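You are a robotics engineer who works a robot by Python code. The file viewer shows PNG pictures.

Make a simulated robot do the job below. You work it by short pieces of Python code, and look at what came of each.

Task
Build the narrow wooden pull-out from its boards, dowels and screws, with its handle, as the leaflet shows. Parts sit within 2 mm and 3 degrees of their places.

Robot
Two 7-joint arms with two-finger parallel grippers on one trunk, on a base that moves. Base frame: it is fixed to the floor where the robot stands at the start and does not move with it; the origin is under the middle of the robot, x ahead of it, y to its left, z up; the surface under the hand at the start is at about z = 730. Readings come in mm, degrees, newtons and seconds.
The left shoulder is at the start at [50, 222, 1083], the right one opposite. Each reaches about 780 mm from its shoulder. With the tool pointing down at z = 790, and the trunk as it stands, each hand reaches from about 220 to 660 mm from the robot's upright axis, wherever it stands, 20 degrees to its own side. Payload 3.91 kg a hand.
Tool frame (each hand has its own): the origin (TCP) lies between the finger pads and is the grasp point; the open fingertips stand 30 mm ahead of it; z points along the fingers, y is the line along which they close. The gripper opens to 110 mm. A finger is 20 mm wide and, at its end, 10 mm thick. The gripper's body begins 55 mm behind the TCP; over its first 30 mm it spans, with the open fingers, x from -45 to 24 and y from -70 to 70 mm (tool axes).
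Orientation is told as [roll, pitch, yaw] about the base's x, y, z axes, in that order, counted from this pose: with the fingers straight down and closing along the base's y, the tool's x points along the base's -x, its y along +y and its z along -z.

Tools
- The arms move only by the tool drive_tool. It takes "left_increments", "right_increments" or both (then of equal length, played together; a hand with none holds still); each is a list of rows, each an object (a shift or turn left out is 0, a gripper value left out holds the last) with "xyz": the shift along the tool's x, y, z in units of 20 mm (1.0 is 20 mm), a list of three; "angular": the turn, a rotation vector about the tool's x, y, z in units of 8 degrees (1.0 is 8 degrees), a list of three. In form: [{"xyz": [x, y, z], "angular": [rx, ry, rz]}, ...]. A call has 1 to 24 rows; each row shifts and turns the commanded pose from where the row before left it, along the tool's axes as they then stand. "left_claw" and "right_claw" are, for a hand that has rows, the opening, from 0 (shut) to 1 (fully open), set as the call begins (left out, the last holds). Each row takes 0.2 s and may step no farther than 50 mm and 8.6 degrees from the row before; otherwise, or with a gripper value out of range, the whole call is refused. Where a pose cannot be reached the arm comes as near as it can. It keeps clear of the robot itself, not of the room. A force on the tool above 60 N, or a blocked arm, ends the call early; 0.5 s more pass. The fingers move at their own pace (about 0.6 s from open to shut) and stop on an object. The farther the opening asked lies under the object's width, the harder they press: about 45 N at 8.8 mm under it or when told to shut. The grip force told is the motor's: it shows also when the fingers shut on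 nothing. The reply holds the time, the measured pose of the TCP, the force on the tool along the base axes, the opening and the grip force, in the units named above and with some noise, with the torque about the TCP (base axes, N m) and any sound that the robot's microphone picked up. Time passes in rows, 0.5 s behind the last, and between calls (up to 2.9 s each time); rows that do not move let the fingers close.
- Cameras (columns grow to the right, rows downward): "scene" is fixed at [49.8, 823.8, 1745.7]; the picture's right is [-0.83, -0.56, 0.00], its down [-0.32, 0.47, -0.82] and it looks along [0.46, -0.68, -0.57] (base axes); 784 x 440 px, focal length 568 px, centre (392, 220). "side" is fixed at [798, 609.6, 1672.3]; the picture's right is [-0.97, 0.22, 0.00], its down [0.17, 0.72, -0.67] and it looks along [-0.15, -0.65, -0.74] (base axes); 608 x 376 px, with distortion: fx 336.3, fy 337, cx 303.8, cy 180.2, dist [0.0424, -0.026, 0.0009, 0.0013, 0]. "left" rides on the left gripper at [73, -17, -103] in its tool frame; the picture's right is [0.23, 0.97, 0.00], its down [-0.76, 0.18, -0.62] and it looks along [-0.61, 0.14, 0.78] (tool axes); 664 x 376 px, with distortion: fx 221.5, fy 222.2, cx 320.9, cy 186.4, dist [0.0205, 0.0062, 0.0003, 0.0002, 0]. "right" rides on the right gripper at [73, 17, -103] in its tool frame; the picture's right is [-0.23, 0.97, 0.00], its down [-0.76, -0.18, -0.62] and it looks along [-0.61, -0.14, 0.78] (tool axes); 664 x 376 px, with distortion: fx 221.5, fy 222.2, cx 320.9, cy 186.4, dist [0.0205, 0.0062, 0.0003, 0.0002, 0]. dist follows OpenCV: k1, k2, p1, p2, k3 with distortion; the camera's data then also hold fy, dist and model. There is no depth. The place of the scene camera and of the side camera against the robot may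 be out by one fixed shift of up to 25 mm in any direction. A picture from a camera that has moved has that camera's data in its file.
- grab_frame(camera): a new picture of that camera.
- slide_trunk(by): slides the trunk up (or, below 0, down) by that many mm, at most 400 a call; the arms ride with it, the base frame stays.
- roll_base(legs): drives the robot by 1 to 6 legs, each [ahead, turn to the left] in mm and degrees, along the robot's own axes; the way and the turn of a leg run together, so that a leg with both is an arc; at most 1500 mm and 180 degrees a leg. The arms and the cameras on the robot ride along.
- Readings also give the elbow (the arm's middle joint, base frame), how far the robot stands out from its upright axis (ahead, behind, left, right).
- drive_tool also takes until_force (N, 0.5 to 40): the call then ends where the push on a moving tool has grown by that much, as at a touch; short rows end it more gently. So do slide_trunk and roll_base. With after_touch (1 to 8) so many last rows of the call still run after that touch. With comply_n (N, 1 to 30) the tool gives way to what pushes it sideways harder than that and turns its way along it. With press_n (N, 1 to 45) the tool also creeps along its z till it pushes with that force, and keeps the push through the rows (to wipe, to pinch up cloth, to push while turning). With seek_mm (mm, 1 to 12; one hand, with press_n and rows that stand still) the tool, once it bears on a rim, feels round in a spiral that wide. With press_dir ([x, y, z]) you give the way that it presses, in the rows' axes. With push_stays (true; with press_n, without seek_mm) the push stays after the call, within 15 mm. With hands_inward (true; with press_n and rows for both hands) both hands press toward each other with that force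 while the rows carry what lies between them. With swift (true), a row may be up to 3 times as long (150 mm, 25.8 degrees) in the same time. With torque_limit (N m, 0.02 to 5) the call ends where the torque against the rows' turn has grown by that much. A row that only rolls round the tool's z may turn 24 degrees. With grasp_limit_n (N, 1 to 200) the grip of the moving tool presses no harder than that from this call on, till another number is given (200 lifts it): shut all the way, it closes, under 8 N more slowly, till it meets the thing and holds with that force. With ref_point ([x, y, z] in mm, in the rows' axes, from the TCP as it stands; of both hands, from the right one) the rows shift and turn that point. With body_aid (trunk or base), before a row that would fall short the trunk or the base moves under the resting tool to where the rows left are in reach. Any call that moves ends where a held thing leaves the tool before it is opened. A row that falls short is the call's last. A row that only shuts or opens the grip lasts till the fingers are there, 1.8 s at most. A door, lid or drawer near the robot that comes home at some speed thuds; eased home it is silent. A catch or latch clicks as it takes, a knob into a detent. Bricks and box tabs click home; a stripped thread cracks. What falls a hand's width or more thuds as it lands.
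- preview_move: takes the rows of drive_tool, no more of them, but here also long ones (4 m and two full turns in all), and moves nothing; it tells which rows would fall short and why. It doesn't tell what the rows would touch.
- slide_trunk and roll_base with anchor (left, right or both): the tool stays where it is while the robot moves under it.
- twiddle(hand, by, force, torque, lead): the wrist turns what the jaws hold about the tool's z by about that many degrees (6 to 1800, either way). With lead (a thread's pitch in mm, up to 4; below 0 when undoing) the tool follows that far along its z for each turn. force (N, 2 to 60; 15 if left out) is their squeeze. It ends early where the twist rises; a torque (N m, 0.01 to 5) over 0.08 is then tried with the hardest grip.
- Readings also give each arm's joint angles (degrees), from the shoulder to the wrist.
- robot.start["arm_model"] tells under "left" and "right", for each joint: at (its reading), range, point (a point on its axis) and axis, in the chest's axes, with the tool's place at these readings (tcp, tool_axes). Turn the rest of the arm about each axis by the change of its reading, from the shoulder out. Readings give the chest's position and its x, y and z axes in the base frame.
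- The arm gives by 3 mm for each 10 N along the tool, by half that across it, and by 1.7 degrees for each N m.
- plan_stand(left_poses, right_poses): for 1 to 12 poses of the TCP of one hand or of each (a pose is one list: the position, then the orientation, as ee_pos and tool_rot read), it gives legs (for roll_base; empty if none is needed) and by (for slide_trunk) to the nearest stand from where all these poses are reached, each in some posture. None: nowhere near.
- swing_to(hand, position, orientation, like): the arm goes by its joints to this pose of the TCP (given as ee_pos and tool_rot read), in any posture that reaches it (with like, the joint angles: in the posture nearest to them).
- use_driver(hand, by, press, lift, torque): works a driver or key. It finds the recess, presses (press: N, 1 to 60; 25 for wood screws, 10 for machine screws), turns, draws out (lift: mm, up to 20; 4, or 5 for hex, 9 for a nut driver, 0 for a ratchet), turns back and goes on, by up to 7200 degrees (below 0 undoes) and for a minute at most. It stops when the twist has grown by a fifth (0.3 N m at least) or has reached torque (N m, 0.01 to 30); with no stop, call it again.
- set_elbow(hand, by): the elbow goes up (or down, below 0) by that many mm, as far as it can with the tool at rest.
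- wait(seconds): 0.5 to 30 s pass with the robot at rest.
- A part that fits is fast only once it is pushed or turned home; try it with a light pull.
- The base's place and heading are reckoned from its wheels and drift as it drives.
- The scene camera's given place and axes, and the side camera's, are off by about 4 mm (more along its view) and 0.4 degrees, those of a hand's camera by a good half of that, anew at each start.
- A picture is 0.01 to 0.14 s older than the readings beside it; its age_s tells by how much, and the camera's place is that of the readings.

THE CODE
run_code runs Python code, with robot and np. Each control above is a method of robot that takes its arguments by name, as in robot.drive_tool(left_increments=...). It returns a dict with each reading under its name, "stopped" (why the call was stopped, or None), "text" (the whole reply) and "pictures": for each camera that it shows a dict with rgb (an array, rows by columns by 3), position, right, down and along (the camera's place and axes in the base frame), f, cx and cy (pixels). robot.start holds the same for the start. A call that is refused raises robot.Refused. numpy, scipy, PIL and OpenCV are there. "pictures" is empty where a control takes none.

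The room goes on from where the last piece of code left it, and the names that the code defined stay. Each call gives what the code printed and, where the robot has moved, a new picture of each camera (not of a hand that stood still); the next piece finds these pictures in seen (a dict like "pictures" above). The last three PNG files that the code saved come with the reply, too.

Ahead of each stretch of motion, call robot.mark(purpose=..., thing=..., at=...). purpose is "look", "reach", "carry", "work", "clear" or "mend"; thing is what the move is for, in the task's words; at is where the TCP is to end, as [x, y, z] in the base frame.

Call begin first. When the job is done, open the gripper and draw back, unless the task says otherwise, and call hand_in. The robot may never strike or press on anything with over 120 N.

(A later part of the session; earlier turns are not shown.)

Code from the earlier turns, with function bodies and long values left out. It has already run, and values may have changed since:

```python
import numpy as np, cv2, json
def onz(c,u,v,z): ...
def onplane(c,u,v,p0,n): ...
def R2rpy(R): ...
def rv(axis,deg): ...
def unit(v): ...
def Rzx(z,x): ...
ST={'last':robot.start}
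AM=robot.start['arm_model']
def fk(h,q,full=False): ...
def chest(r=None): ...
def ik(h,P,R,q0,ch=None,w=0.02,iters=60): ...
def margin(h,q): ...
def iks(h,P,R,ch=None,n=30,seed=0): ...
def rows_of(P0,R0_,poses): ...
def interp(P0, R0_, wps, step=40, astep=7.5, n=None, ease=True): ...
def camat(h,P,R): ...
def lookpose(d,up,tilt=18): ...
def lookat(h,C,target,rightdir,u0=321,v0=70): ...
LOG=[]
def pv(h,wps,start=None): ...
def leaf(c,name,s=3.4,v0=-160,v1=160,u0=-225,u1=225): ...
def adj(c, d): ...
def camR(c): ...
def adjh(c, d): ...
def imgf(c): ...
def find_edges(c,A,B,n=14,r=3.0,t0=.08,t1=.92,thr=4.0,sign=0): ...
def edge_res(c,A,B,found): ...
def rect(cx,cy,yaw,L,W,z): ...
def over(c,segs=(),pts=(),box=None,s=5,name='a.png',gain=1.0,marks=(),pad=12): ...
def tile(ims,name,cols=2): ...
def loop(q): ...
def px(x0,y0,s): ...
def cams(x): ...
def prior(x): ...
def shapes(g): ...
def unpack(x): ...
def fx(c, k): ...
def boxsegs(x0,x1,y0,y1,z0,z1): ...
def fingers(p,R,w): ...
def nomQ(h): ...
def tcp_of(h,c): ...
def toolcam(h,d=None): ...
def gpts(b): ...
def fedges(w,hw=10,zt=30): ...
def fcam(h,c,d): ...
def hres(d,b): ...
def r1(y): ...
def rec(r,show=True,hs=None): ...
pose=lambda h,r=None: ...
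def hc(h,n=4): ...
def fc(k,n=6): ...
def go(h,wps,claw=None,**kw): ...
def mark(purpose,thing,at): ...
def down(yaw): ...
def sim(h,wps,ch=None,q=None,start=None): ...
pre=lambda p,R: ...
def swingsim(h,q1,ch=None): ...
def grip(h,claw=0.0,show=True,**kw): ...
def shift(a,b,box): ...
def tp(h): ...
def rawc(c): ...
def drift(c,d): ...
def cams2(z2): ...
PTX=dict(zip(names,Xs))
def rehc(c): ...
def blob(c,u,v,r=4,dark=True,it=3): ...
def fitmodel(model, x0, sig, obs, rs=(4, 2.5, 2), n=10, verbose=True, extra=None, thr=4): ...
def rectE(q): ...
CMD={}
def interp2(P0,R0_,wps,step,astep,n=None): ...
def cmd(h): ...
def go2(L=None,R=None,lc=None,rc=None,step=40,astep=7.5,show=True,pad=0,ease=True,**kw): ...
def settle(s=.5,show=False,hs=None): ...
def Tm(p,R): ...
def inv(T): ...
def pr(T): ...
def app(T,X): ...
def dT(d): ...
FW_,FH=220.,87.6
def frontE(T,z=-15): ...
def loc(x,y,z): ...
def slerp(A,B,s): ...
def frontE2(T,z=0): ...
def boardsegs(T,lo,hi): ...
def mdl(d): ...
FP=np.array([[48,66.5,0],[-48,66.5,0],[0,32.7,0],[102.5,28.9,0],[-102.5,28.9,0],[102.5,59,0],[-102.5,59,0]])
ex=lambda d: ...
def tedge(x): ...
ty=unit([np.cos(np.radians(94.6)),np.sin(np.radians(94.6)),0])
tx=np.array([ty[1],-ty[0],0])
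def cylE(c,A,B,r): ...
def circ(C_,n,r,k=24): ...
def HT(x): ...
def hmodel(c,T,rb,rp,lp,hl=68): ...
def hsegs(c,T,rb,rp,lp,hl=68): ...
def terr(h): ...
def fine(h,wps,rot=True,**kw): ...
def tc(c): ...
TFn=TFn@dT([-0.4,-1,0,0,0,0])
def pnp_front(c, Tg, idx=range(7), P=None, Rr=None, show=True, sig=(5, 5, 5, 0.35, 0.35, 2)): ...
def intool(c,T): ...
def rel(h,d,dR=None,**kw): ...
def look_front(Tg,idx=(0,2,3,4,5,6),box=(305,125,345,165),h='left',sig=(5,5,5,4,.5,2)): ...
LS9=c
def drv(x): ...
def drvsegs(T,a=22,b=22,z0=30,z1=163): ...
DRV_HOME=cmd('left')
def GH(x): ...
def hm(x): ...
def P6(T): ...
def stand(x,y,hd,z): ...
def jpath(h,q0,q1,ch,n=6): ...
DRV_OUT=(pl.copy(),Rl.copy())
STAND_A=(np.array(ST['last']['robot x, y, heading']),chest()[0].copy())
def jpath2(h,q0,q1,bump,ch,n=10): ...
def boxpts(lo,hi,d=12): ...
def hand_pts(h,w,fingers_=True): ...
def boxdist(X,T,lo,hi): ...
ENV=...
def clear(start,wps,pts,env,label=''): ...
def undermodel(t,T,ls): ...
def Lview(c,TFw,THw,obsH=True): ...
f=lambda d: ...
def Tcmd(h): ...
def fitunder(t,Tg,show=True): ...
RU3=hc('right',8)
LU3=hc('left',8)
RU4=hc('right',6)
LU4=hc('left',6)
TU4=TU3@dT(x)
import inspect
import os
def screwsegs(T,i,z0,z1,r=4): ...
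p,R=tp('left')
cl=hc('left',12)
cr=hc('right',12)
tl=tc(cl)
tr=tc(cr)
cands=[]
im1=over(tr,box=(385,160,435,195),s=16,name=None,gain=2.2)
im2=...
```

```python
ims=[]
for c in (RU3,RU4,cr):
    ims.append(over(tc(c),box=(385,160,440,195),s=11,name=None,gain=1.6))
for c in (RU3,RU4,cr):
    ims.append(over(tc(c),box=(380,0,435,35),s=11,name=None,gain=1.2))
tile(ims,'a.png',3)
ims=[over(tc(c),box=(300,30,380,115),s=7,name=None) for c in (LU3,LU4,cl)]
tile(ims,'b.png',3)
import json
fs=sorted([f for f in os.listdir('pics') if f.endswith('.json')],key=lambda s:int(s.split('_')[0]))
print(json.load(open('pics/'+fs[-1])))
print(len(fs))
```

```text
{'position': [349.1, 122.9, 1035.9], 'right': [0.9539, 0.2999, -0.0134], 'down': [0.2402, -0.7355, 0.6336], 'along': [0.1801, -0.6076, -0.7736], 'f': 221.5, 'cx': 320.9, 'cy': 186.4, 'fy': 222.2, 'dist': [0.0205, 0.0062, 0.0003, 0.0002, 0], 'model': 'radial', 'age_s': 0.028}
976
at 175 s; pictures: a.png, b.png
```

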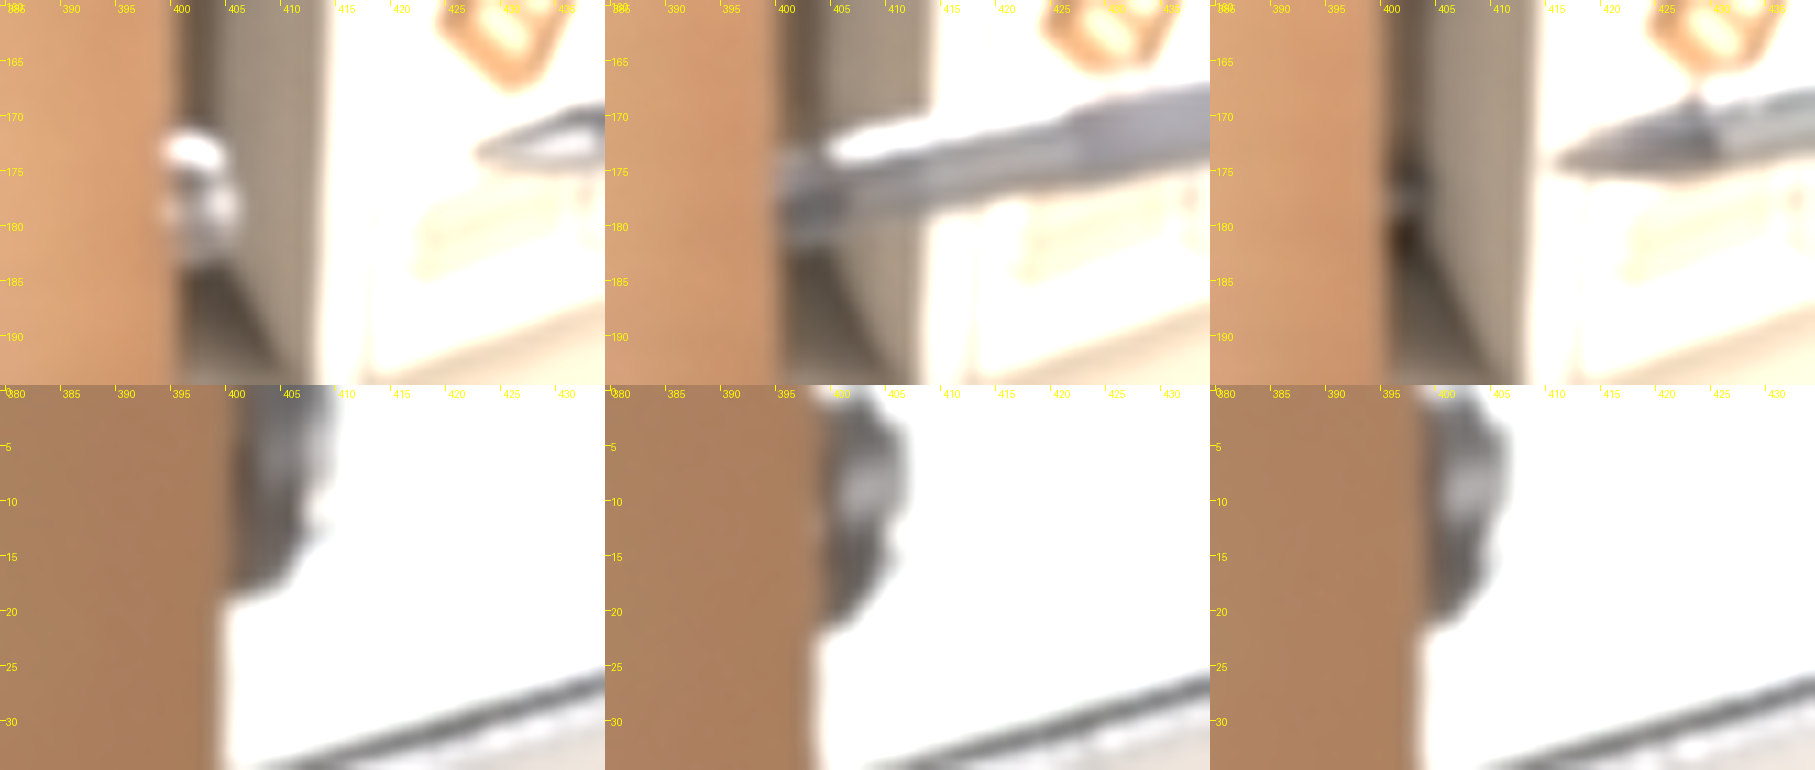

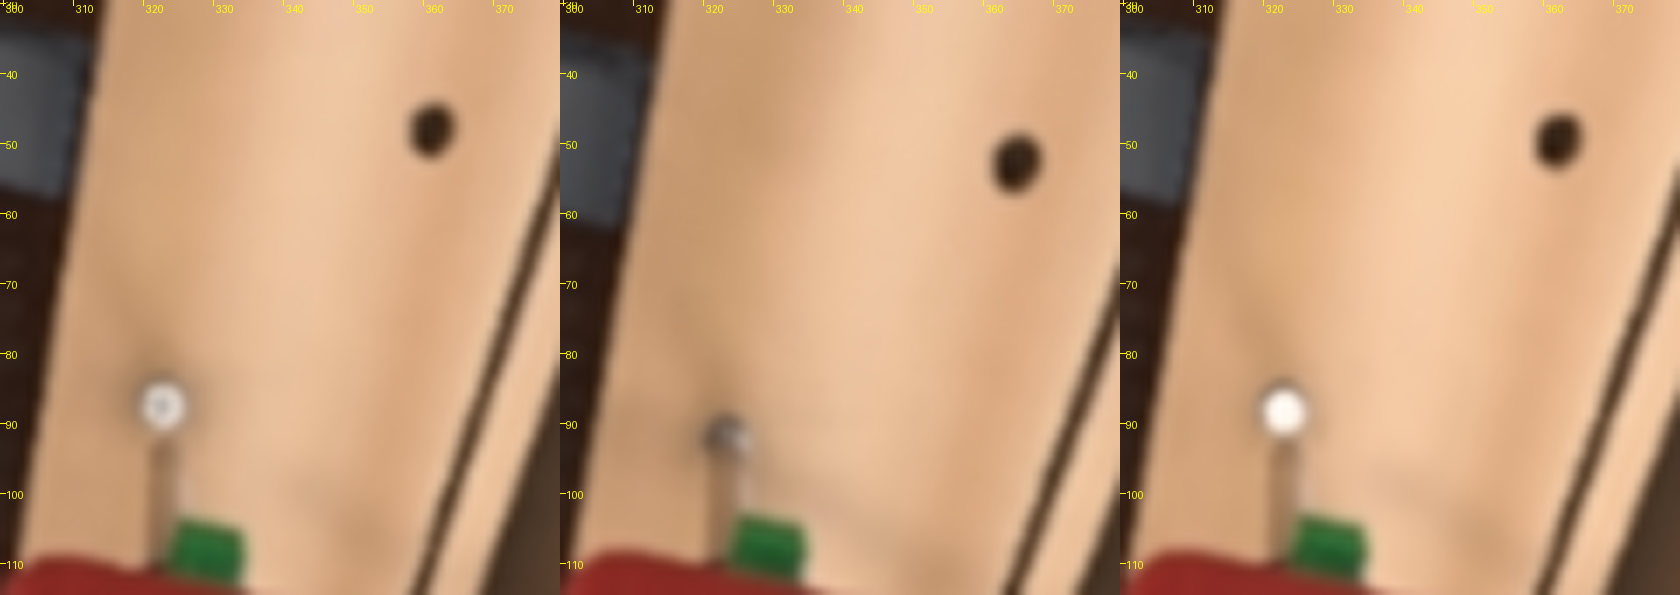

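```python
p,R=cmd('left')
mark('work','far machine screw of the handle',p+R@np.array([0,0,15.]))
r=rel('left',[0,0,9])
r=rec(robot.use_driver(hand='left',by=1440,press=18,lift=4)); CMD.pop('left',None)
print(r['text'][-400:])
cl=hc('left',8); cr=hc('right',8); tl=tc(cl); tr=tc(cr)
im1=over(tr,box=(385,160,440,195),s=14,name=None,gain=1.3)
im2=over(tl,box=(305,80,345,115),s=14,name=None)
tile([im1,im2],'a.png')
```

```text
t=176.1 stopped=None
  L p=[370.2  48.  923.8] rpy=[ -0.6  -1.1 -85.5] F=[-0.9, 0.1, -3.1] T=[0.03, -0.02, -0.04] w=41.7 g=44.0 q=[94, 17, -86, 78, 94, -96, -16] el=[250, 312, 1078]
  | stops so far: 1
  err left [ 0.78  0.78 -0.57] 0.16
t=194.9 stopped=the driver has come to a stand: the screw is home, or wants a harder push
  L p=[371.   49.9 917.3] rpy=[ -1.1  -1.5 -84.1] F=[0.3, -0.1, -2.5] T=[0.01, 0.0, 0.06] w=41.7 g=44.8 q=[93, 18, -85, 78, 93, -96, -15] el=[253, 314, 1071]
  R p=[342.4  79.8 701.3] rpy=[ 91.6  -0.3 -85.7] F=[-0.6, -0.4, -3.7] T=[-0.07, 0.13, -0.06] w=10.9 g=45.1 q=[23, 4, -77, 73, -76, -59, -163] el=[16, -173, 782]
  | stops so far: 1 | turned: 0.0 | stopped: the driver has come to a stand: the screw is home, or wants a harder push
ight_elbow: [16.3, -173.2, 782.1]
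trunk travel left (down, up): [-298.0, 184.0]
robot x, y, heading: [-125.6, 74.8, -8.0]
stands out: [556.0, 293.0, 356.0, 293.0]
chest position: [-123.4, 74.7, 1057.0]
chest axes: [[0.9903, -0.1391, -0.0005], [0.1391, 0.9903, -0.0001], [0.0005, 0.0, 1.0]]
stops so far: 1
turned: 0.0
stopped: the driver has come to a stand: the screw is home, or wants a harder push
at 195 s; pictures: scene, left, side, a.png
```

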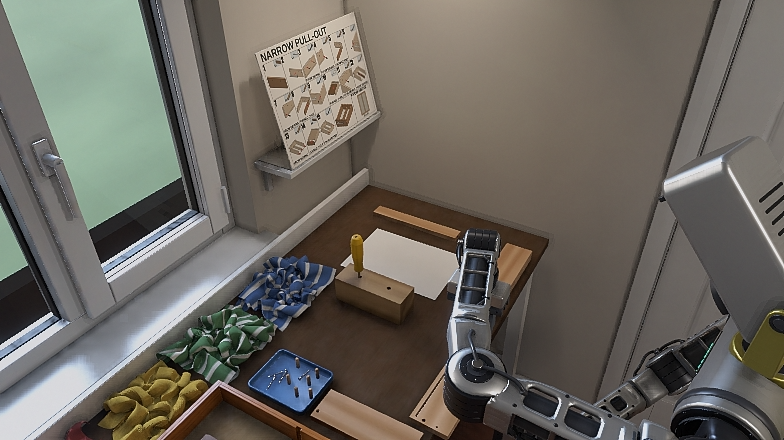

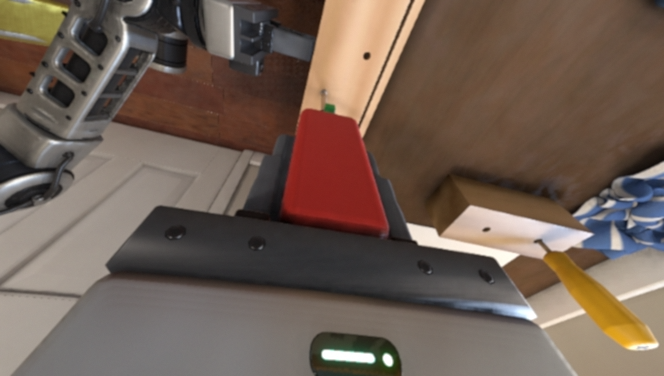

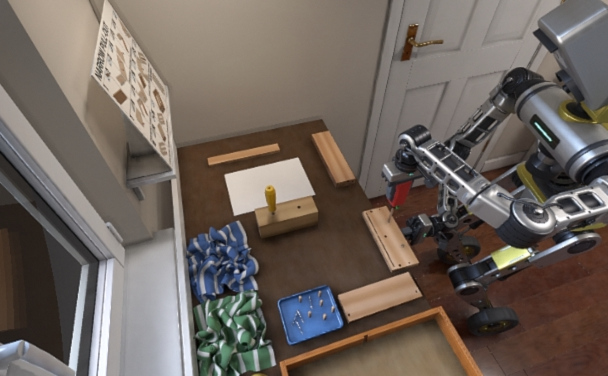

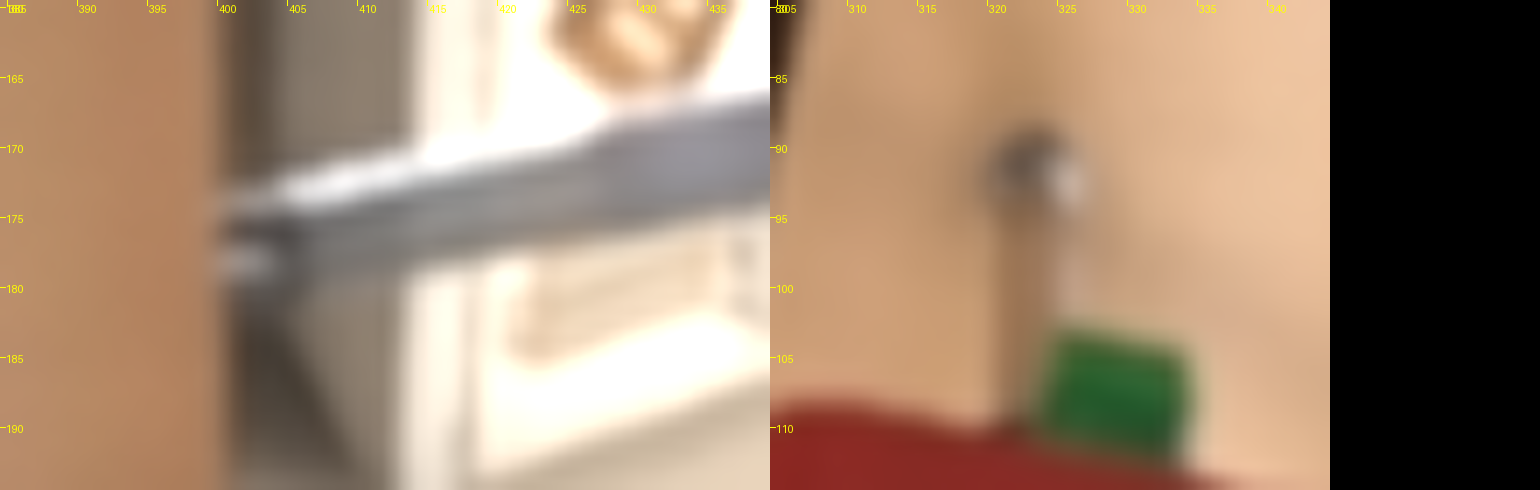

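```python
TIP=np.array([2,0,168.5])
p,R=tp('left'); CMD.pop('left',None); tip=p+R@TIP
Tb=Tm(*tp('right'))@TU4; print('board',P6(Tb)); print('tip',tip,'far hole (R frame)',app(Tb,FP[1]))
Xb=Tb[:3,0]; Rn=down(-86)
tipn=tip+Xb*96+[0,0,21]
w=[(p+[0,0,14],R),(tip+Xb*20+[0,0,24]-slerp(R,Rn,.25)@TIP,slerp(R,Rn,.25)),(tipn-Rn@TIP,Rn)]
print(pv('left',w))
mark('reach','near machine screw of the handle',w[-1][0])
r=go('left',w,step=25)
cl=hc('left',8); cr=hc('right',8); tl=tc(cl); tr=tc(cr)
im1=over(tr,box=(385,0,460,35),s=12,name=None,gain=1.0)
im2=over(tl,box=(305,75,345,110),s=14,name=None)
tile([im1,im2],'a.png')
```

```text
board [432.9240248791557, 102.40112703244321, 747.0902394992811, -179.534570670897, -0.20721328573207343, -85.3952713707878]
tip [367.94  47.11 748.8 ] far hole (R frame) [370.69  49.23 746.73]
every row is in reach
t=196.5 stopped=None
  L p=[360.2 142.  938.2] rpy=[ -0.1  -0.3 -86.1] F=[0.4, 0.3, -3.5] T=[0.01, 0.02, -0.02] w=41.7 g=45.6 q=[94, 34, -83, 92, 94, -99, -19] el=[232, 395, 1079]
  | stops so far: 1
  err left [ 0.14 -1.23 -0.23] 0.33
at 197 s; pictures: scene, left, side, a.png
```

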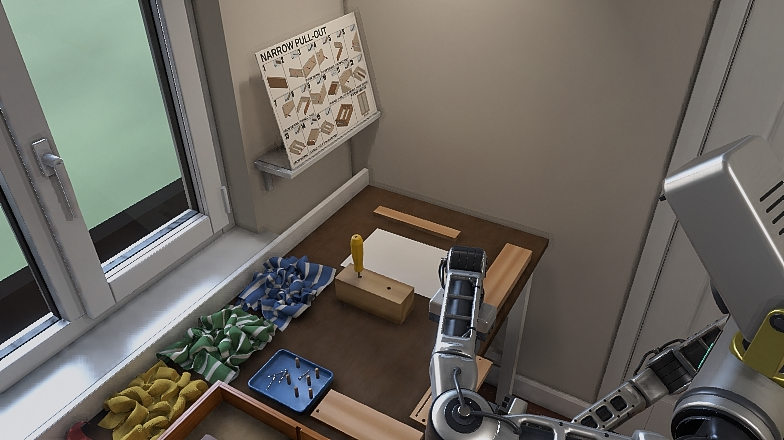

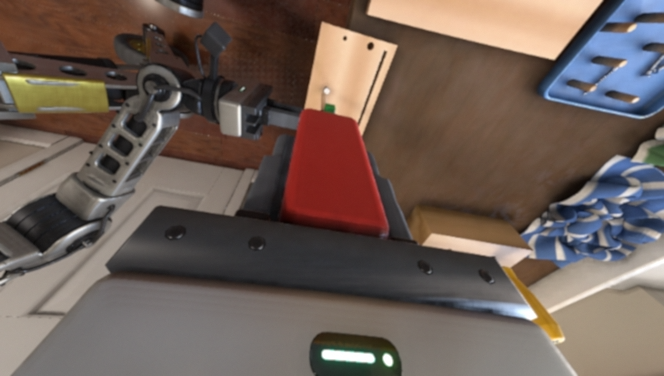

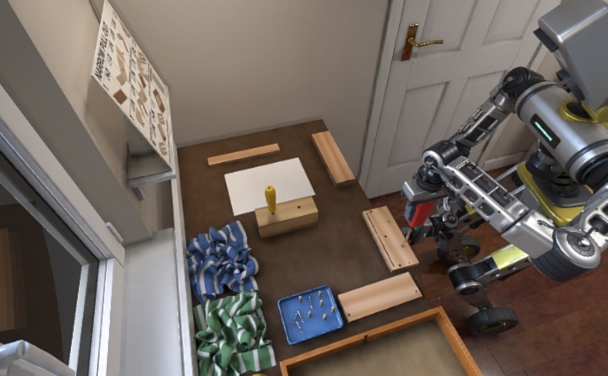

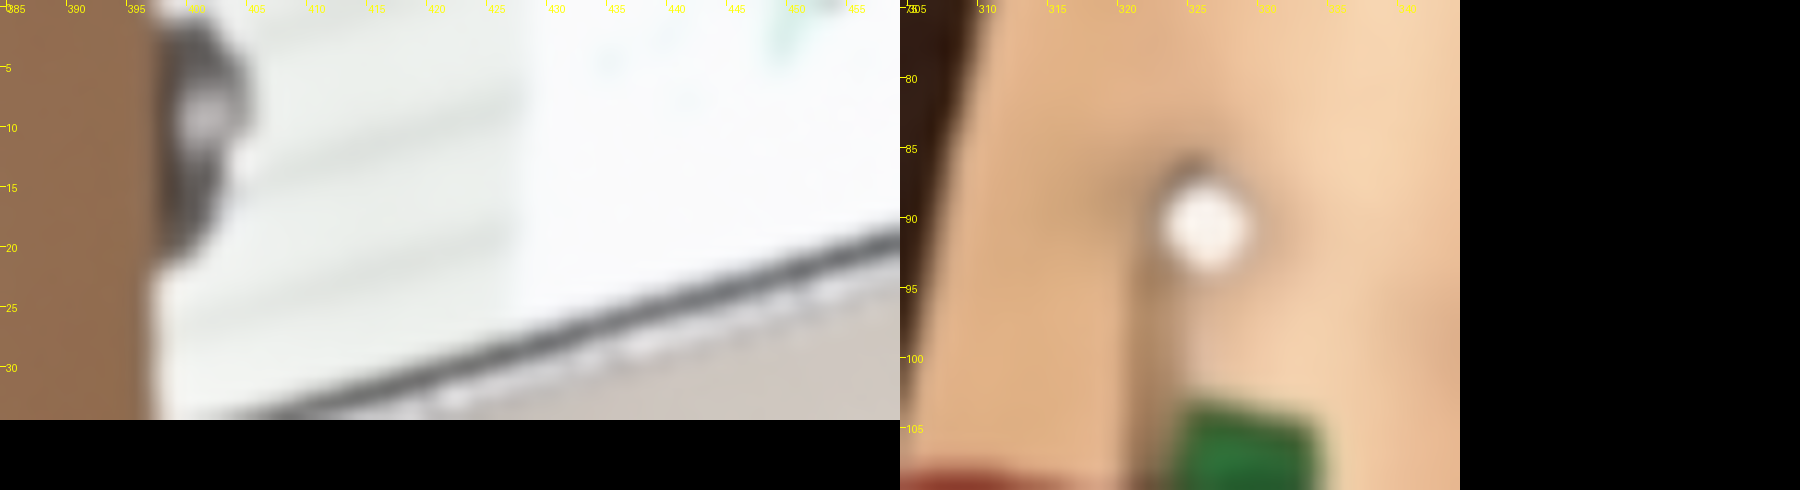

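```python
hb=blob(tl,326.4,90.6,5,dark=False); print(hb)
ax=onplane(tl,323.0,91.8,[0,0,166],np.array([0,0,1.])); print('axis at 166',ax)
hd=onplane(tl,*hb,[0,0,180],np.array([0,0,1.])); print('head',hd)
# check the depth with the board's holes and end
Tg=inv(Tm(*tp('left')))@Tb
def mod(x):
    T=Tg@dT(x); return {'top':tuple(app(T,[[105,FH,0],[35,FH,0]])),'bot':tuple(app(T,[[105,0,0],[25,0,0]])),'end':tuple(app(T,[[110,5,0],[110,80,0]]))}
T1,hb1=pnp_front(tl,Tg,idx=(3,5),sig=(6,6,2,.7,.7,1))
print(app(T1,FP[0]+[0,0,9.7]),app(T1,FP[0]))
over(tl,segs=[app(T1,[[110,0,0],[110,FH,0],[0,FH,0]]),app(T1,[[110,0,0],[0,0,0]])]+screwsegs(T1,0,0,9.7),box=(300,15,405,115),s=8,name='a.png')
```

```text
[326.35  90.79]
axis at 166 [  2.36  -0.55 166.  ]
head [  0.56   4.08 180.  ]
pnp [-4.86  1.   -0.43 -0.03  0.09 -1.35] res px [[0.2, -0.2], [-0.1, 0.0]]
[  0.25   3.52 182.63] [  0.24   3.63 192.33]
at 197 s; pictures: a.png
```

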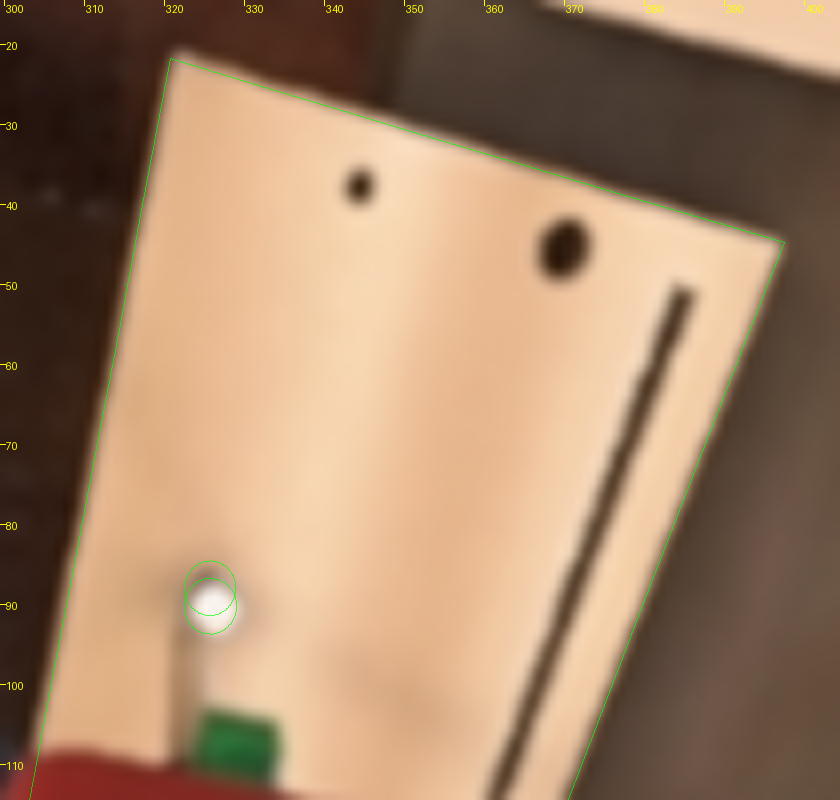

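```python
p,R=cmd('left'); d=np.array([-1.8,4.3,6.0])
mark('work','near machine screw of the handle',p+R@(d+[0,0,15]))
r=rel('left',d)
cl=hc('left',8); tl=tc(cl); hb=blob(tl,323.2,90.3,5,dark=False); hd=onplane(tl,*hb,[0,0,175],np.array([0,0,1.])); print(hb,hd)
if np.hypot(hd[0]-2.2,hd[1]+.4)<1.6:
    r=rec(robot.use_driver(hand='left',by=5400,press=18,lift=4)); CMD.pop('left',None)
cl=hc('left',8); cr=hc('right',8); tl=tc(cl); tr=tc(cr)
im1=over(tr,box=(375,0,450,35),s=12,name=None,gain=1.0)
im2=over(tl,box=(305,75,345,110),s=14,name=None)
tile([im1,im2],'a.png')
```

```text
t=197.3 stopped=None
  L p=[363.9 140.8 931.7] rpy=[ -0.2  -0.3 -86.1] F=[0.7, -0.9, -3.2] T=[-0.01, -0.01, -0.01] w=41.7 g=44.9 q=[94, 33, -83, 91, 93, -98, -20] el=[231, 397, 1078]
  | stops so far: 1
  err left [ 0.85 -1.46  0.25] 0.41
[323.3   89.81] [  2.14  -0.09 175.  ]
t=221.2 stopped=the driver has come to a stand: the screw is home, or wants a harder push
  L p=[362.1 144.7 917.5] rpy=[  0.2  -0.5 -85.2] F=[0.0, 0.2, -3.9] T=[-0.03, 0.02, 0.02] w=41.7 g=45.6 q=[91, 34, -83, 93, 92, -97, -18] el=[231, 400, 1067]
  R p=[342.9  79.7 701.9] rpy=[ 91.8  -0.4 -85.8] F=[0.3, -0.3, -2.9] T=[-0.06, 0.11, 0.01] w=10.9 g=45.2 q=[23, 4, -77, 73, -77, -59, -162] el=[13, -172, 787]
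  | stops so far: 1 | turned: 0.0 | stopped: the driver has come to a stand: the screw is home, or wants a harder push
at 221 s; pictures: scene, left, side, a.png
```

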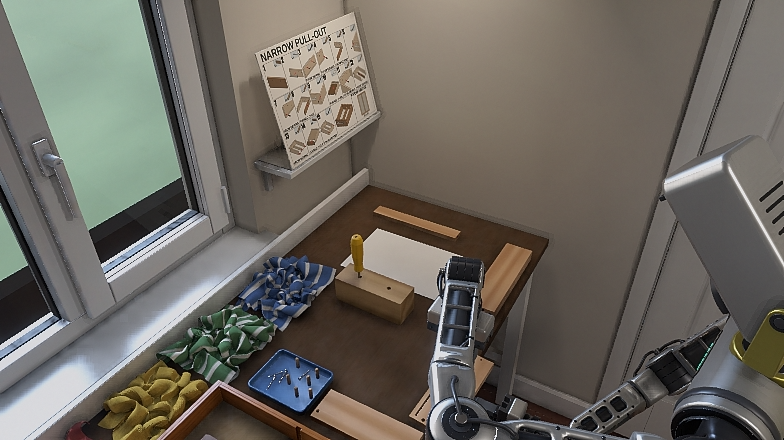

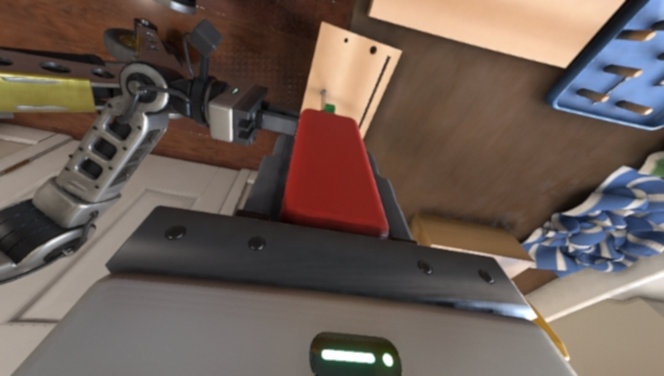

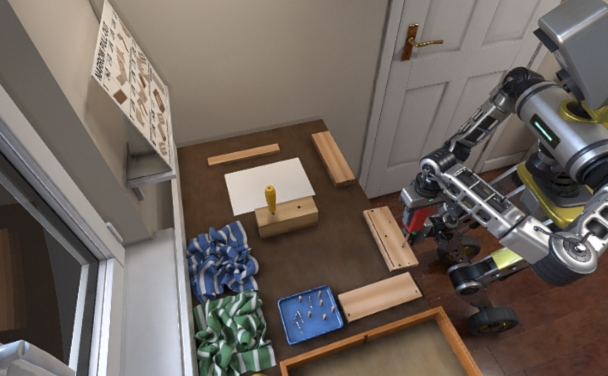

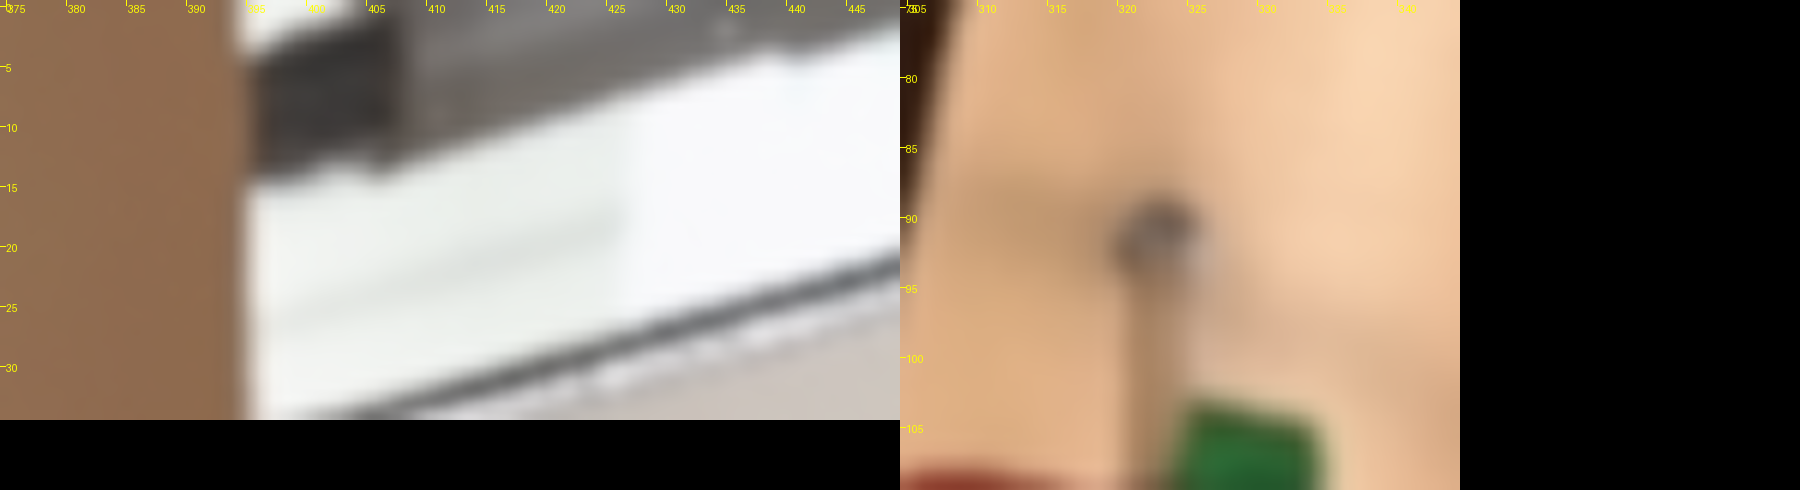

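```python
for h in('left','right'):
    print(h,AM[h]['range']); print(np.round(AM[h]['point'],0).tolist())
print(ST['last']['chest position'],tx,ty,TFn.round(2))
print({k:np.round(v,1).tolist() for k,v in PTX.items()})
print(STAND_A,DRV_HOME,DRV_OUT)
print({k:(P6(v[0]),v[1],v[2]) for k,v in ENV.items()})
over(LS9,box=(150,0,520,260),s=4,name='a.png')
print(LS9['tcp'])
```

```text
left [[-66.0, 170.0], [-23.0, 147.0], [-147.0, 147.0], [2.0, 144.0], [-164.0, 164.0], [-115.0, 115.0], [-172.0, 172.0]]
[[50.0, 158.0, 0.0], [50.0, 222.0, 0.0], [76.0, 292.0, 50.0], [154.0, 446.0, 168.0], [222.0, 381.0, 157.0], [334.0, 227.0, 113.0], [334.0, 227.0, 58.0]]
right [[-66.0, 170.0], [-23.0, 147.0], [-147.0, 147.0], [2.0, 144.0], [-164.0, 164.0], [-115.0, 115.0], [-172.0, 172.0]]
[[50.0, -158.0, 0.0], [50.0, -222.0, 0.0], [133.0, -255.0, 2.0], [334.0, -313.0, 14.0], [387.0, -241.0, 43.0], [460.0, -70.0, 105.0], [460.0, -70.0, 50.0]]
[-124.3, 73.6, 1056.6] [1.   0.08 0.  ] [-0.08  1.    0.  ] [[ -0.08  -1.     0.   436.17]
 [  1.    -0.08   0.   101.74]
 [ -0.     0.     1.   744.  ]
 [  0.     0.     0.     1.  ]]
{'dw1': [655.7, 234.5, 762.6], 'dw2': [658.2, 260.0, 762.4], 'dw3': [632.2, 283.0, 762.2], 'dw4': [659.9, 297.5, 762.2], 'dw5': [696.7, 282.2, 763.0], 'dw6': [711.6, 236.5, 763.2], 'ms1': [692.3, 316.7, 759.7], 'ms2': [753.5, 250.5, 758.5], 'bk_h1': [485.9, 76.1, 758.7], 'bk_h2': [687.0, 116.3, 758.3], 'bk_c1': [689.4, 135.7, 761.1], 'bk_c2': [706.0, 60.6, 758.4], 'blk1': [598.0, -4.7, 797.9], 'blk2': [602.3, -73.7, 798.3], 'pap1': [572.2, -127.1, 730.7], 'pap2': [880.8, -300.7, 733.9], 'sd1': [491.7, -140.2, 758.5], 'sd2': [417.2, -144.1, 760.6], 'sd3': [512.3, -419.1, 757.8], 'sd4': [439.1, -424.0, 758.5], 'lf0': [1057.6, -77.2, 1296.9], 'lf1': [1089.6, -493.7, 1296.4]}
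(array([134.8,  41.1,  -7.8]), array([ 133.1,   38.5, 1165.2])) (array([652.54, -38.98, 908.  ]), array([[-0.07,  1.  ,  0.  ],
       [ 1.  ,  0.07,  0.  ],
       [ 0.  ,  0.  , -1.  ]])) (array([652.54, -38.98, 983.  ]), array([[-0.07,  1.  ,  0.  ],
       [ 1.  ,  0.07,  0.  ],
       [ 0.  ,  0.  , -1.  ]]))
{'table': ([382.0, 100.0, 729.0, -180.0, 0.0, -175.40000000000003], (0, -640, -25), (680, 900, 0)), 'wall': ([382.0, 100.0, 729.0, -180.0, 0.0, -175.40000000000003], (-900, -700, -700), (800, -648, 1500)), 'block': ([695.0, -32.8, 729.0, 179.99999999999997, 0.0, -176.20000000000002], (-96, -35, 0), (96, 35, 70)), 'yellow': ([745.0, -27.0, 729.0, 180.0, 0.0, 180.0], (-20, -20, 70), (20, 20, 200)), 'red': ([653.0, -36.4, 729.0, 180.0, 0.0, 180.0], (-24, -24, 70), (24, 26, 228)), 'frame': ([382.0, 100.0, 729.0, -180.0, 0.0, -175.40000000000003], (0, 250, 0), (440, 900, 60)), 'tray': ([700.0, 279.0, 729.0, -180.0, 0.0, -176.0], (-80, -62, 0), (80, 62, 20)), 'sides': ([465.3, -282.6, 729.0, -180.0, 0.0, -175.9], (-38, -140, 0), (38, 140, 30)), 'back': ([498.0, 275.0, 729.0, -180.0, 0.0, -175.1], (-110, -38, 0), (110, 38, 15))}
(array([753.92, 247.17, 800.22]), array([[-0.94,  0.34, -0.  ],
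       [ 0.34,  0.94,  0.  ],
       [ 0.01,  0.  , -1.  ]]))
at 221 s; pictures: a.png
```

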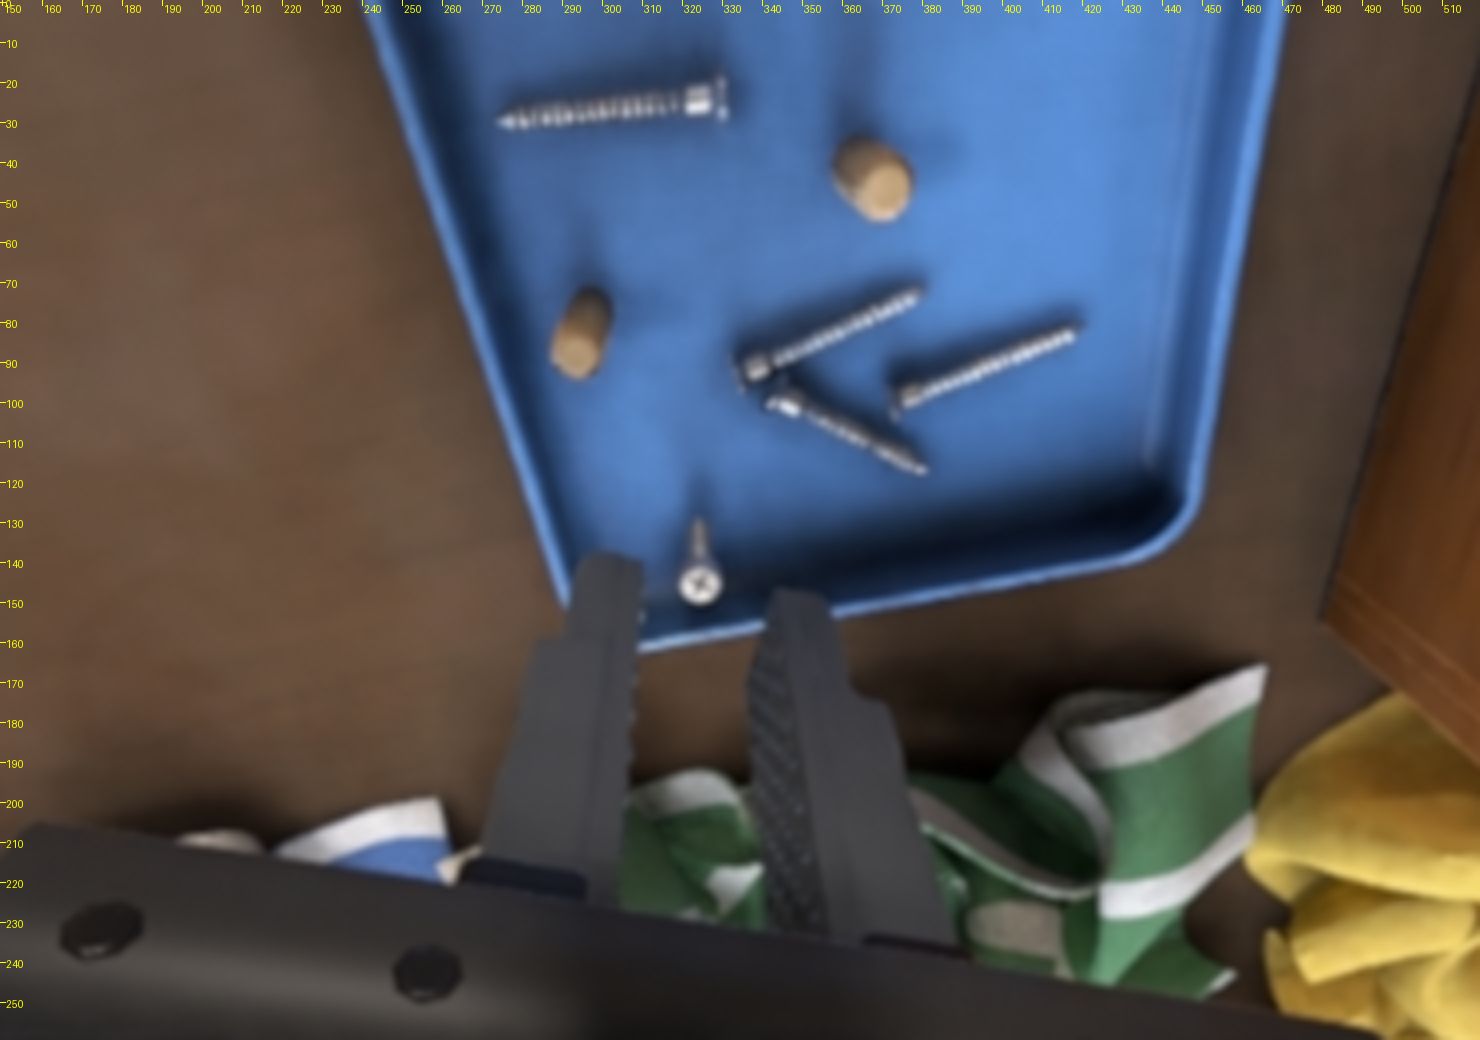

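```python
ez=np.array([0,0,1.])
for k,(a,b) in {'ws1':((330,24),(274,30)),'ws2':((335,92),(380,72)),'ws3':((343,98),(381,117)),'ws4':((373,100),(419,82))}.items():
    A=onz(LS9,*a,737);B=onz(LS9,*b,734.5); print(k,A.round(1),B.round(1),np.linalg.norm(A-B).round(1),np.degrees(np.arctan2(*(B-A)[[1,0]])).round())
for k,a in {'dw5':(370,47),'dw6':(293,88)}.items(): print(k,onz(LS9,*a,763).round(1))
qR=np.array(ST['last']['right_joint angles']); qL=np.array(ST['last']['left_joint angles'])
pR,RR=tp('right')
def dist_sh(st,h,P,R):
    s=st[0]+st[1]@np.array([50,222 if h=='left' else -222,0]); return np.linalg.norm(P-R[:,2]*190-s)
z45=unit(-ty-ez)
def tasks(yF):
    o=TFn[:3,3]+tx*5.5+ty*(yF-102)
    return {'drv':DRV_HOME,'dw':(np.array([634,283,783.]),down(-20)),'ws':(np.array([690,245,763.]),down(-86)),
      'dwin':(o+ty*102.5-tx*29+[0,0,40],down(-20)),'pick':(np.array([466,-290,765.])-z45*10,Rzx(z45,ez)),
      'put':(o+ty*102.5-tx*37.5+[0,0,120]-z45*20,Rzx(z45,-ez))},(pR+tx*5.5+ty*(yF-102),RR)
for yF in (102,40,-10):
  T_,Rp=tasks(yF)
  for st in [(-5,110,-42),(-20,80,-38),(-30,50,-35),(0,150,-48),(-60,20,-35),(-20,30,-30)]:
    S=stand(*st,1090); q,e,a,pts=ik('right',*Rp,qR,S)
    w=S[1].T@(pts[5]-S[0]); el=S[1].T@(pts[3]-S[0])
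    print(yF,st,{k:int(dist_sh(S,'left',*v)) for k,v in T_.items()},'R',q.round().astype(int),round(e),'wrist',w[:2].round(),'el',el[:2].round())
```

```text
ws1 [685.4 259.4 737. ] [684.1 225.2 734.5] 34.4 -92.0
ws2 [723.7 259.1 737. ] [715.6 290.6 734.5] 32.6 105.0
ws3 [728.5 264.5 737. ] [747.1 292.7 734.5] 33.9 57.0
ws4 [732.7 285.8 737. ] [725.5 317.6 734.5] 32.7 103.0
dw5 [696.4 278.7 763. ]
dw6 [711.1 234.1 763. ]
102 (-5, 110, -42) {'drv': 548, 'dw': 469, 'ws': 527, 'dwin': 255, 'pick': 511, 'put': 242} R [  19   -3  -97   69  -91  -48 -152] 0 wrist [151.  77.] el [ 145. -188.]
102 (-20, 80, -38) {'drv': 561, 'dw': 495, 'ws': 551, 'dwin': 275, 'pick': 511, 'put': 271} R [  18   -7  -96   64  -90  -51 -153] 0 wrist [149.  99.] el [ 139. -165.]
102 (-30, 50, -35) {'drv': 568, 'dw': 515, 'ws': 570, 'dwin': 290, 'pick': 507, 'put': 296} R [  17  -12  -96   58  -89  -53 -153] 0 wrist [145. 122.] el [ 133. -141.]
102 (0, 150, -48) {'drv': 544, 'dw': 451, 'ws': 510, 'dwin': 243, 'pick': 517, 'put': 219} R [  22    0  -98   71  -92  -43 -148] 0 wrist [169.  62.] el [ 161. -201.]
102 (-60, 20, -35) {'drv': 584, 'dw': 549, 'ws': 601, 'dwin': 319, 'pick': 507, 'put': 336} R [  10  -21  -79   44 -110  -44 -148] 17 wrist [156. 153.] el [ 99. -97.]
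102 (-20, 30, -30) {'drv': 569, 'dw': 520, 'ws': 574, 'dwin': 294, 'pick': 506, 'put': 302} R [  15  -12  -94   59  -89  -57 -155] 0 wrist [137. 121.] el [ 124. -143.]
40 (-5, 110, -42) {'drv': 548, 'dw': 469, 'ws': 527, 'dwin': 275, 'pick': 511, 'put': 227} R [  24    5  -95   74  -91  -45 -148] 0 wrist [196.  35.] el [ 168. -227.]
40 (-20, 80, -38) {'drv': 561, 'dw': 495, 'ws': 551, 'dwin': 291, 'pick': 511, 'put': 253} R [  22    1  -94   71  -89  -48 -150] 0 wrist [191.  54.] el [ 161. -208.]
40 (-30, 50, -35) {'drv': 568, 'dw': 515, 'ws': 570, 'dwin': 301, 'pick': 507, 'put': 275} R [  21   -3  -93   67  -88  -50 -152] 0 wrist [185.  74.] el [ 155. -188.]
40 (0, 150, -48) {'drv': 544, 'dw': 451, 'ws': 510, 'dwin': 269, 'pick': 517, 'put': 207} R [  27    6  -96   73  -94  -40 -141] 0 wrist [218.  24.] el [ 185. -232.]
40 (-60, 20, -35) {'drv': 584, 'dw': 549, 'ws': 601, 'dwin': 324, 'pick': 507, 'put': 312} R [  22  -12  -94   55  -88  -50 -148] 0 wrist [192. 116.] el [ 157. -141.]
40 (-20, 30, -30) {'drv': 569, 'dw': 520, 'ws': 574, 'dwin': 304, 'pick': 506, 'put': 281} R [  18   -1  -92   69  -87  -54 -155] 0 wrist [172.  70.] el [ 143. -195.]
-10 (-5, 110, -42) {'drv': 548, 'dw': 469, 'ws': 527, 'dwin': 300, 'pick': 511, 'put': 226} R [  27   10  -93   75  -92  -42 -142] 0 wrist [232.   0.] el [ 184. -253.]
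-10 (-20, 80, -38) {'drv': 561, 'dw': 495, 'ws': 551, 'dwin': 312, 'pick': 511, 'put': 249} R [  25    7  -92   74  -90  -45 -146] 0 wrist [225.  17.] el [ 177. -239.]
-10 (-30, 50, -35) {'drv': 568, 'dw': 515, 'ws': 570, 'dwin': 319, 'pick': 507, 'put': 268} R [  24    4  -91   71  -88  -47 -149] 0 wrist [217.  35.] el [ 170. -223.]
-10 (0, 150, -48) {'drv': 544, 'dw': 451, 'ws': 510, 'dwin': 298, 'pick': 517, 'put': 210} R [  31   10  -95   73  -97  -38 -133] 0 wrist [258.  -6.] el [ 202. -253.]
-10 (-60, 20, -35) {'drv': 584, 'dw': 549, 'ws': 601, 'dwin': 336, 'pick': 507, 'put': 302} R [  25   -5  -92   61  -88  -47 -147] 0 wrist [224.  77.] el [ 174. -178.]
-10 (-20, 30, -30) {'drv': 569, 'dw': 520, 'ws': 574, 'dwin': 320, 'pick': 506, 'put': 273} R [  21    6  -90   74  -87  -52 -153] 0 wrist [200.  29.] el [ 156. -232.]
at 221 s; pictures: none, as the robot has not moved
```

```python
YF=15
T_,Rp=tasks(YF)
for st,zc in [((-22,50,-36),1090),((-10,70,-38),1100),((-15,45,-33),1110)]:
    S=stand(*st,zc); print('stand',st,zc)
    q,e,a,pts=ik('right',*Rp,qR,S); print(' R',q.round(),round(e),(S[1].T@(pts[5]-S[0])).round(),(S[1].T@(pts[3]-S[0])).round())
    B=chest(); p0=np.array([362,145,1000.]); R0_=down(-86)
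    q=ik('left',p0,R0_,qL,B)[0]
    p0=S[1]@(B[1].T@(p0-B[0]))+S[0]; R0_=S[1]@B[1].T@R0_
    seq=[('drv',[DRV_OUT,DRV_HOME]),('dw',[(DRV_HOME[0]+[0,0,90],DRV_HOME[1]),(np.array([659,256,860.]),down(-86)),(np.array([659,256,781.]),down(-86))]),
      ('dwin',[(np.array([659,256,850.]),down(-86)),(T_['dwin'][0]+[0,0,50],down(0)),(T_['dwin'][0],down(0))]),
      ('pick',[(T_['dwin'][0]+[0,0,70],down(0)),(T_['pick'][0]+[0,30,70],T_['pick'][1]),T_['pick']]),
      ('put',[(T_['pick'][0]+[0,30,120],T_['pick'][1]),(np.array([440,-40,930.]),T_['pick'][1]@rv([0,0,1],90)),(T_['put'][0]+[0,0,40],T_['put'][1]),T_['put']])]
    cur=(p0,R0_)
    for n,w in seq:
        print(' ',n,end=''); q=sim('left',w,S,q,cur); cur=w[-1]
```

```text
stand (-22, 50, -36) 1090
 R [  22.    1.  -93.   70.  -88.  -49. -151.] 0 [ 193.   53. -394.] [ 160. -208. -277.]
  drv  sim left q [ 89.  32. -85.  44.  86. -92. -38.] err 0.0 minmargin 9 elbow [ 445.  161. 1087.] y 152.0 183.0 zmin 1087.0
  dw  sim left q [ 72.  71. -89.  60.  93. -73. -61.] err 0.0 minmargin 13 elbow [ 401.  356. 1054.] y 148.0 369.0 zmin 1054.0
  dwin  sim left q [ 71.  78. -95. 127.  72. -74.  87.] err 0.0 minmargin 14 elbow [ 379.  389. 1062.] y 361.0 412.0 zmin 1062.0
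  pick  sim left q [ 43.  13. -45.  71.  50. -53. 163.] err 0.0 minmargin 2 elbow [353. 120. 887.] y 120.0 399.0 zmin 887.0
  put  sim left q [ 47. 114. -77. 135. 128. -23. -61.] err 0.0 minmargin 2 elbow [ 256.  469. 1163.] y 127.0 473.0 zmin 891.0
stand (-10, 70, -38) 1100
 R [  22.    3.  -94.   71.  -91.  -48. -147.] 0 [ 194.   37. -404.] [ 162. -220. -277.]
  drv  sim left q [ 88.  35. -85.  50.  86. -91. -33.] err 0.0 minmargin 9 elbow [ 462.  178. 1092.] y 171.0 192.0 zmin 1092.0
  dw  sim left q [ 71.  74. -91.  67.  93. -70. -56.] err 0.0 minmargin 14 elbow [ 415.  376. 1067.] y 169.0 391.0 zmin 1067.0
  dwin  sim left q [ 69.  77. -96. 128.  69. -73.  93.] err 0.0 minmargin 12 elbow [ 406.  389. 1067.] y 382.0 422.0 zmin 1067.0
  pick  sim left q [ 41.  11. -42.  70.  45. -53. 163.] err 0.0 minmargin 2 elbow [354. 121. 888.] y 121.0 401.0 zmin 888.0
  put  sim left q [ 44. 114. -78. 138. 121. -17. -54.] err 0.0 minmargin 2 elbow [ 286.  477. 1176.] y 127.0 482.0 zmin 891.0
stand (-15, 45, -33) 1110
 R [  20.    1.  -93.   67.  -91.  -52. -148.] 0 [ 187.   44. -414.] [ 152. -210. -280.]
  drv  sim left q [ 87.  28. -86.  43.  86. -90. -39.] err 0.0 minmargin 9 elbow [ 443.  159. 1098.] y 154.0 192.0 zmin 1098.0
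  dw  sim left q [ 70.  66. -89.  58.  92. -71. -61.] err 0.0 minmargin 16 elbow [ 403.  352. 1062.] y 151.0 369.0 zmin 1062.0
  dwin  sim left q [ 67.  73. -95. 124.  69. -72.  87.] err 0.0 minmargin 16 elbow [ 380.  386. 1068.] y 359.0 411.0 zmin 1068.0
  pick  sim left q [ 45.  11. -51.  67.  52. -49. 162.] err 0.0 minmargin 2 elbow [354. 121. 910.] y 121.0 398.0 zmin 910.0
  put  sim left q [ 39. 108. -73. 133. 125. -20. -61.] err 0.0 minmargin 2 elbow [ 269.  469. 1173.] y 129.0 473.0 zmin 914.0
at 221 s; pictures: none, as the robot has not moved
```

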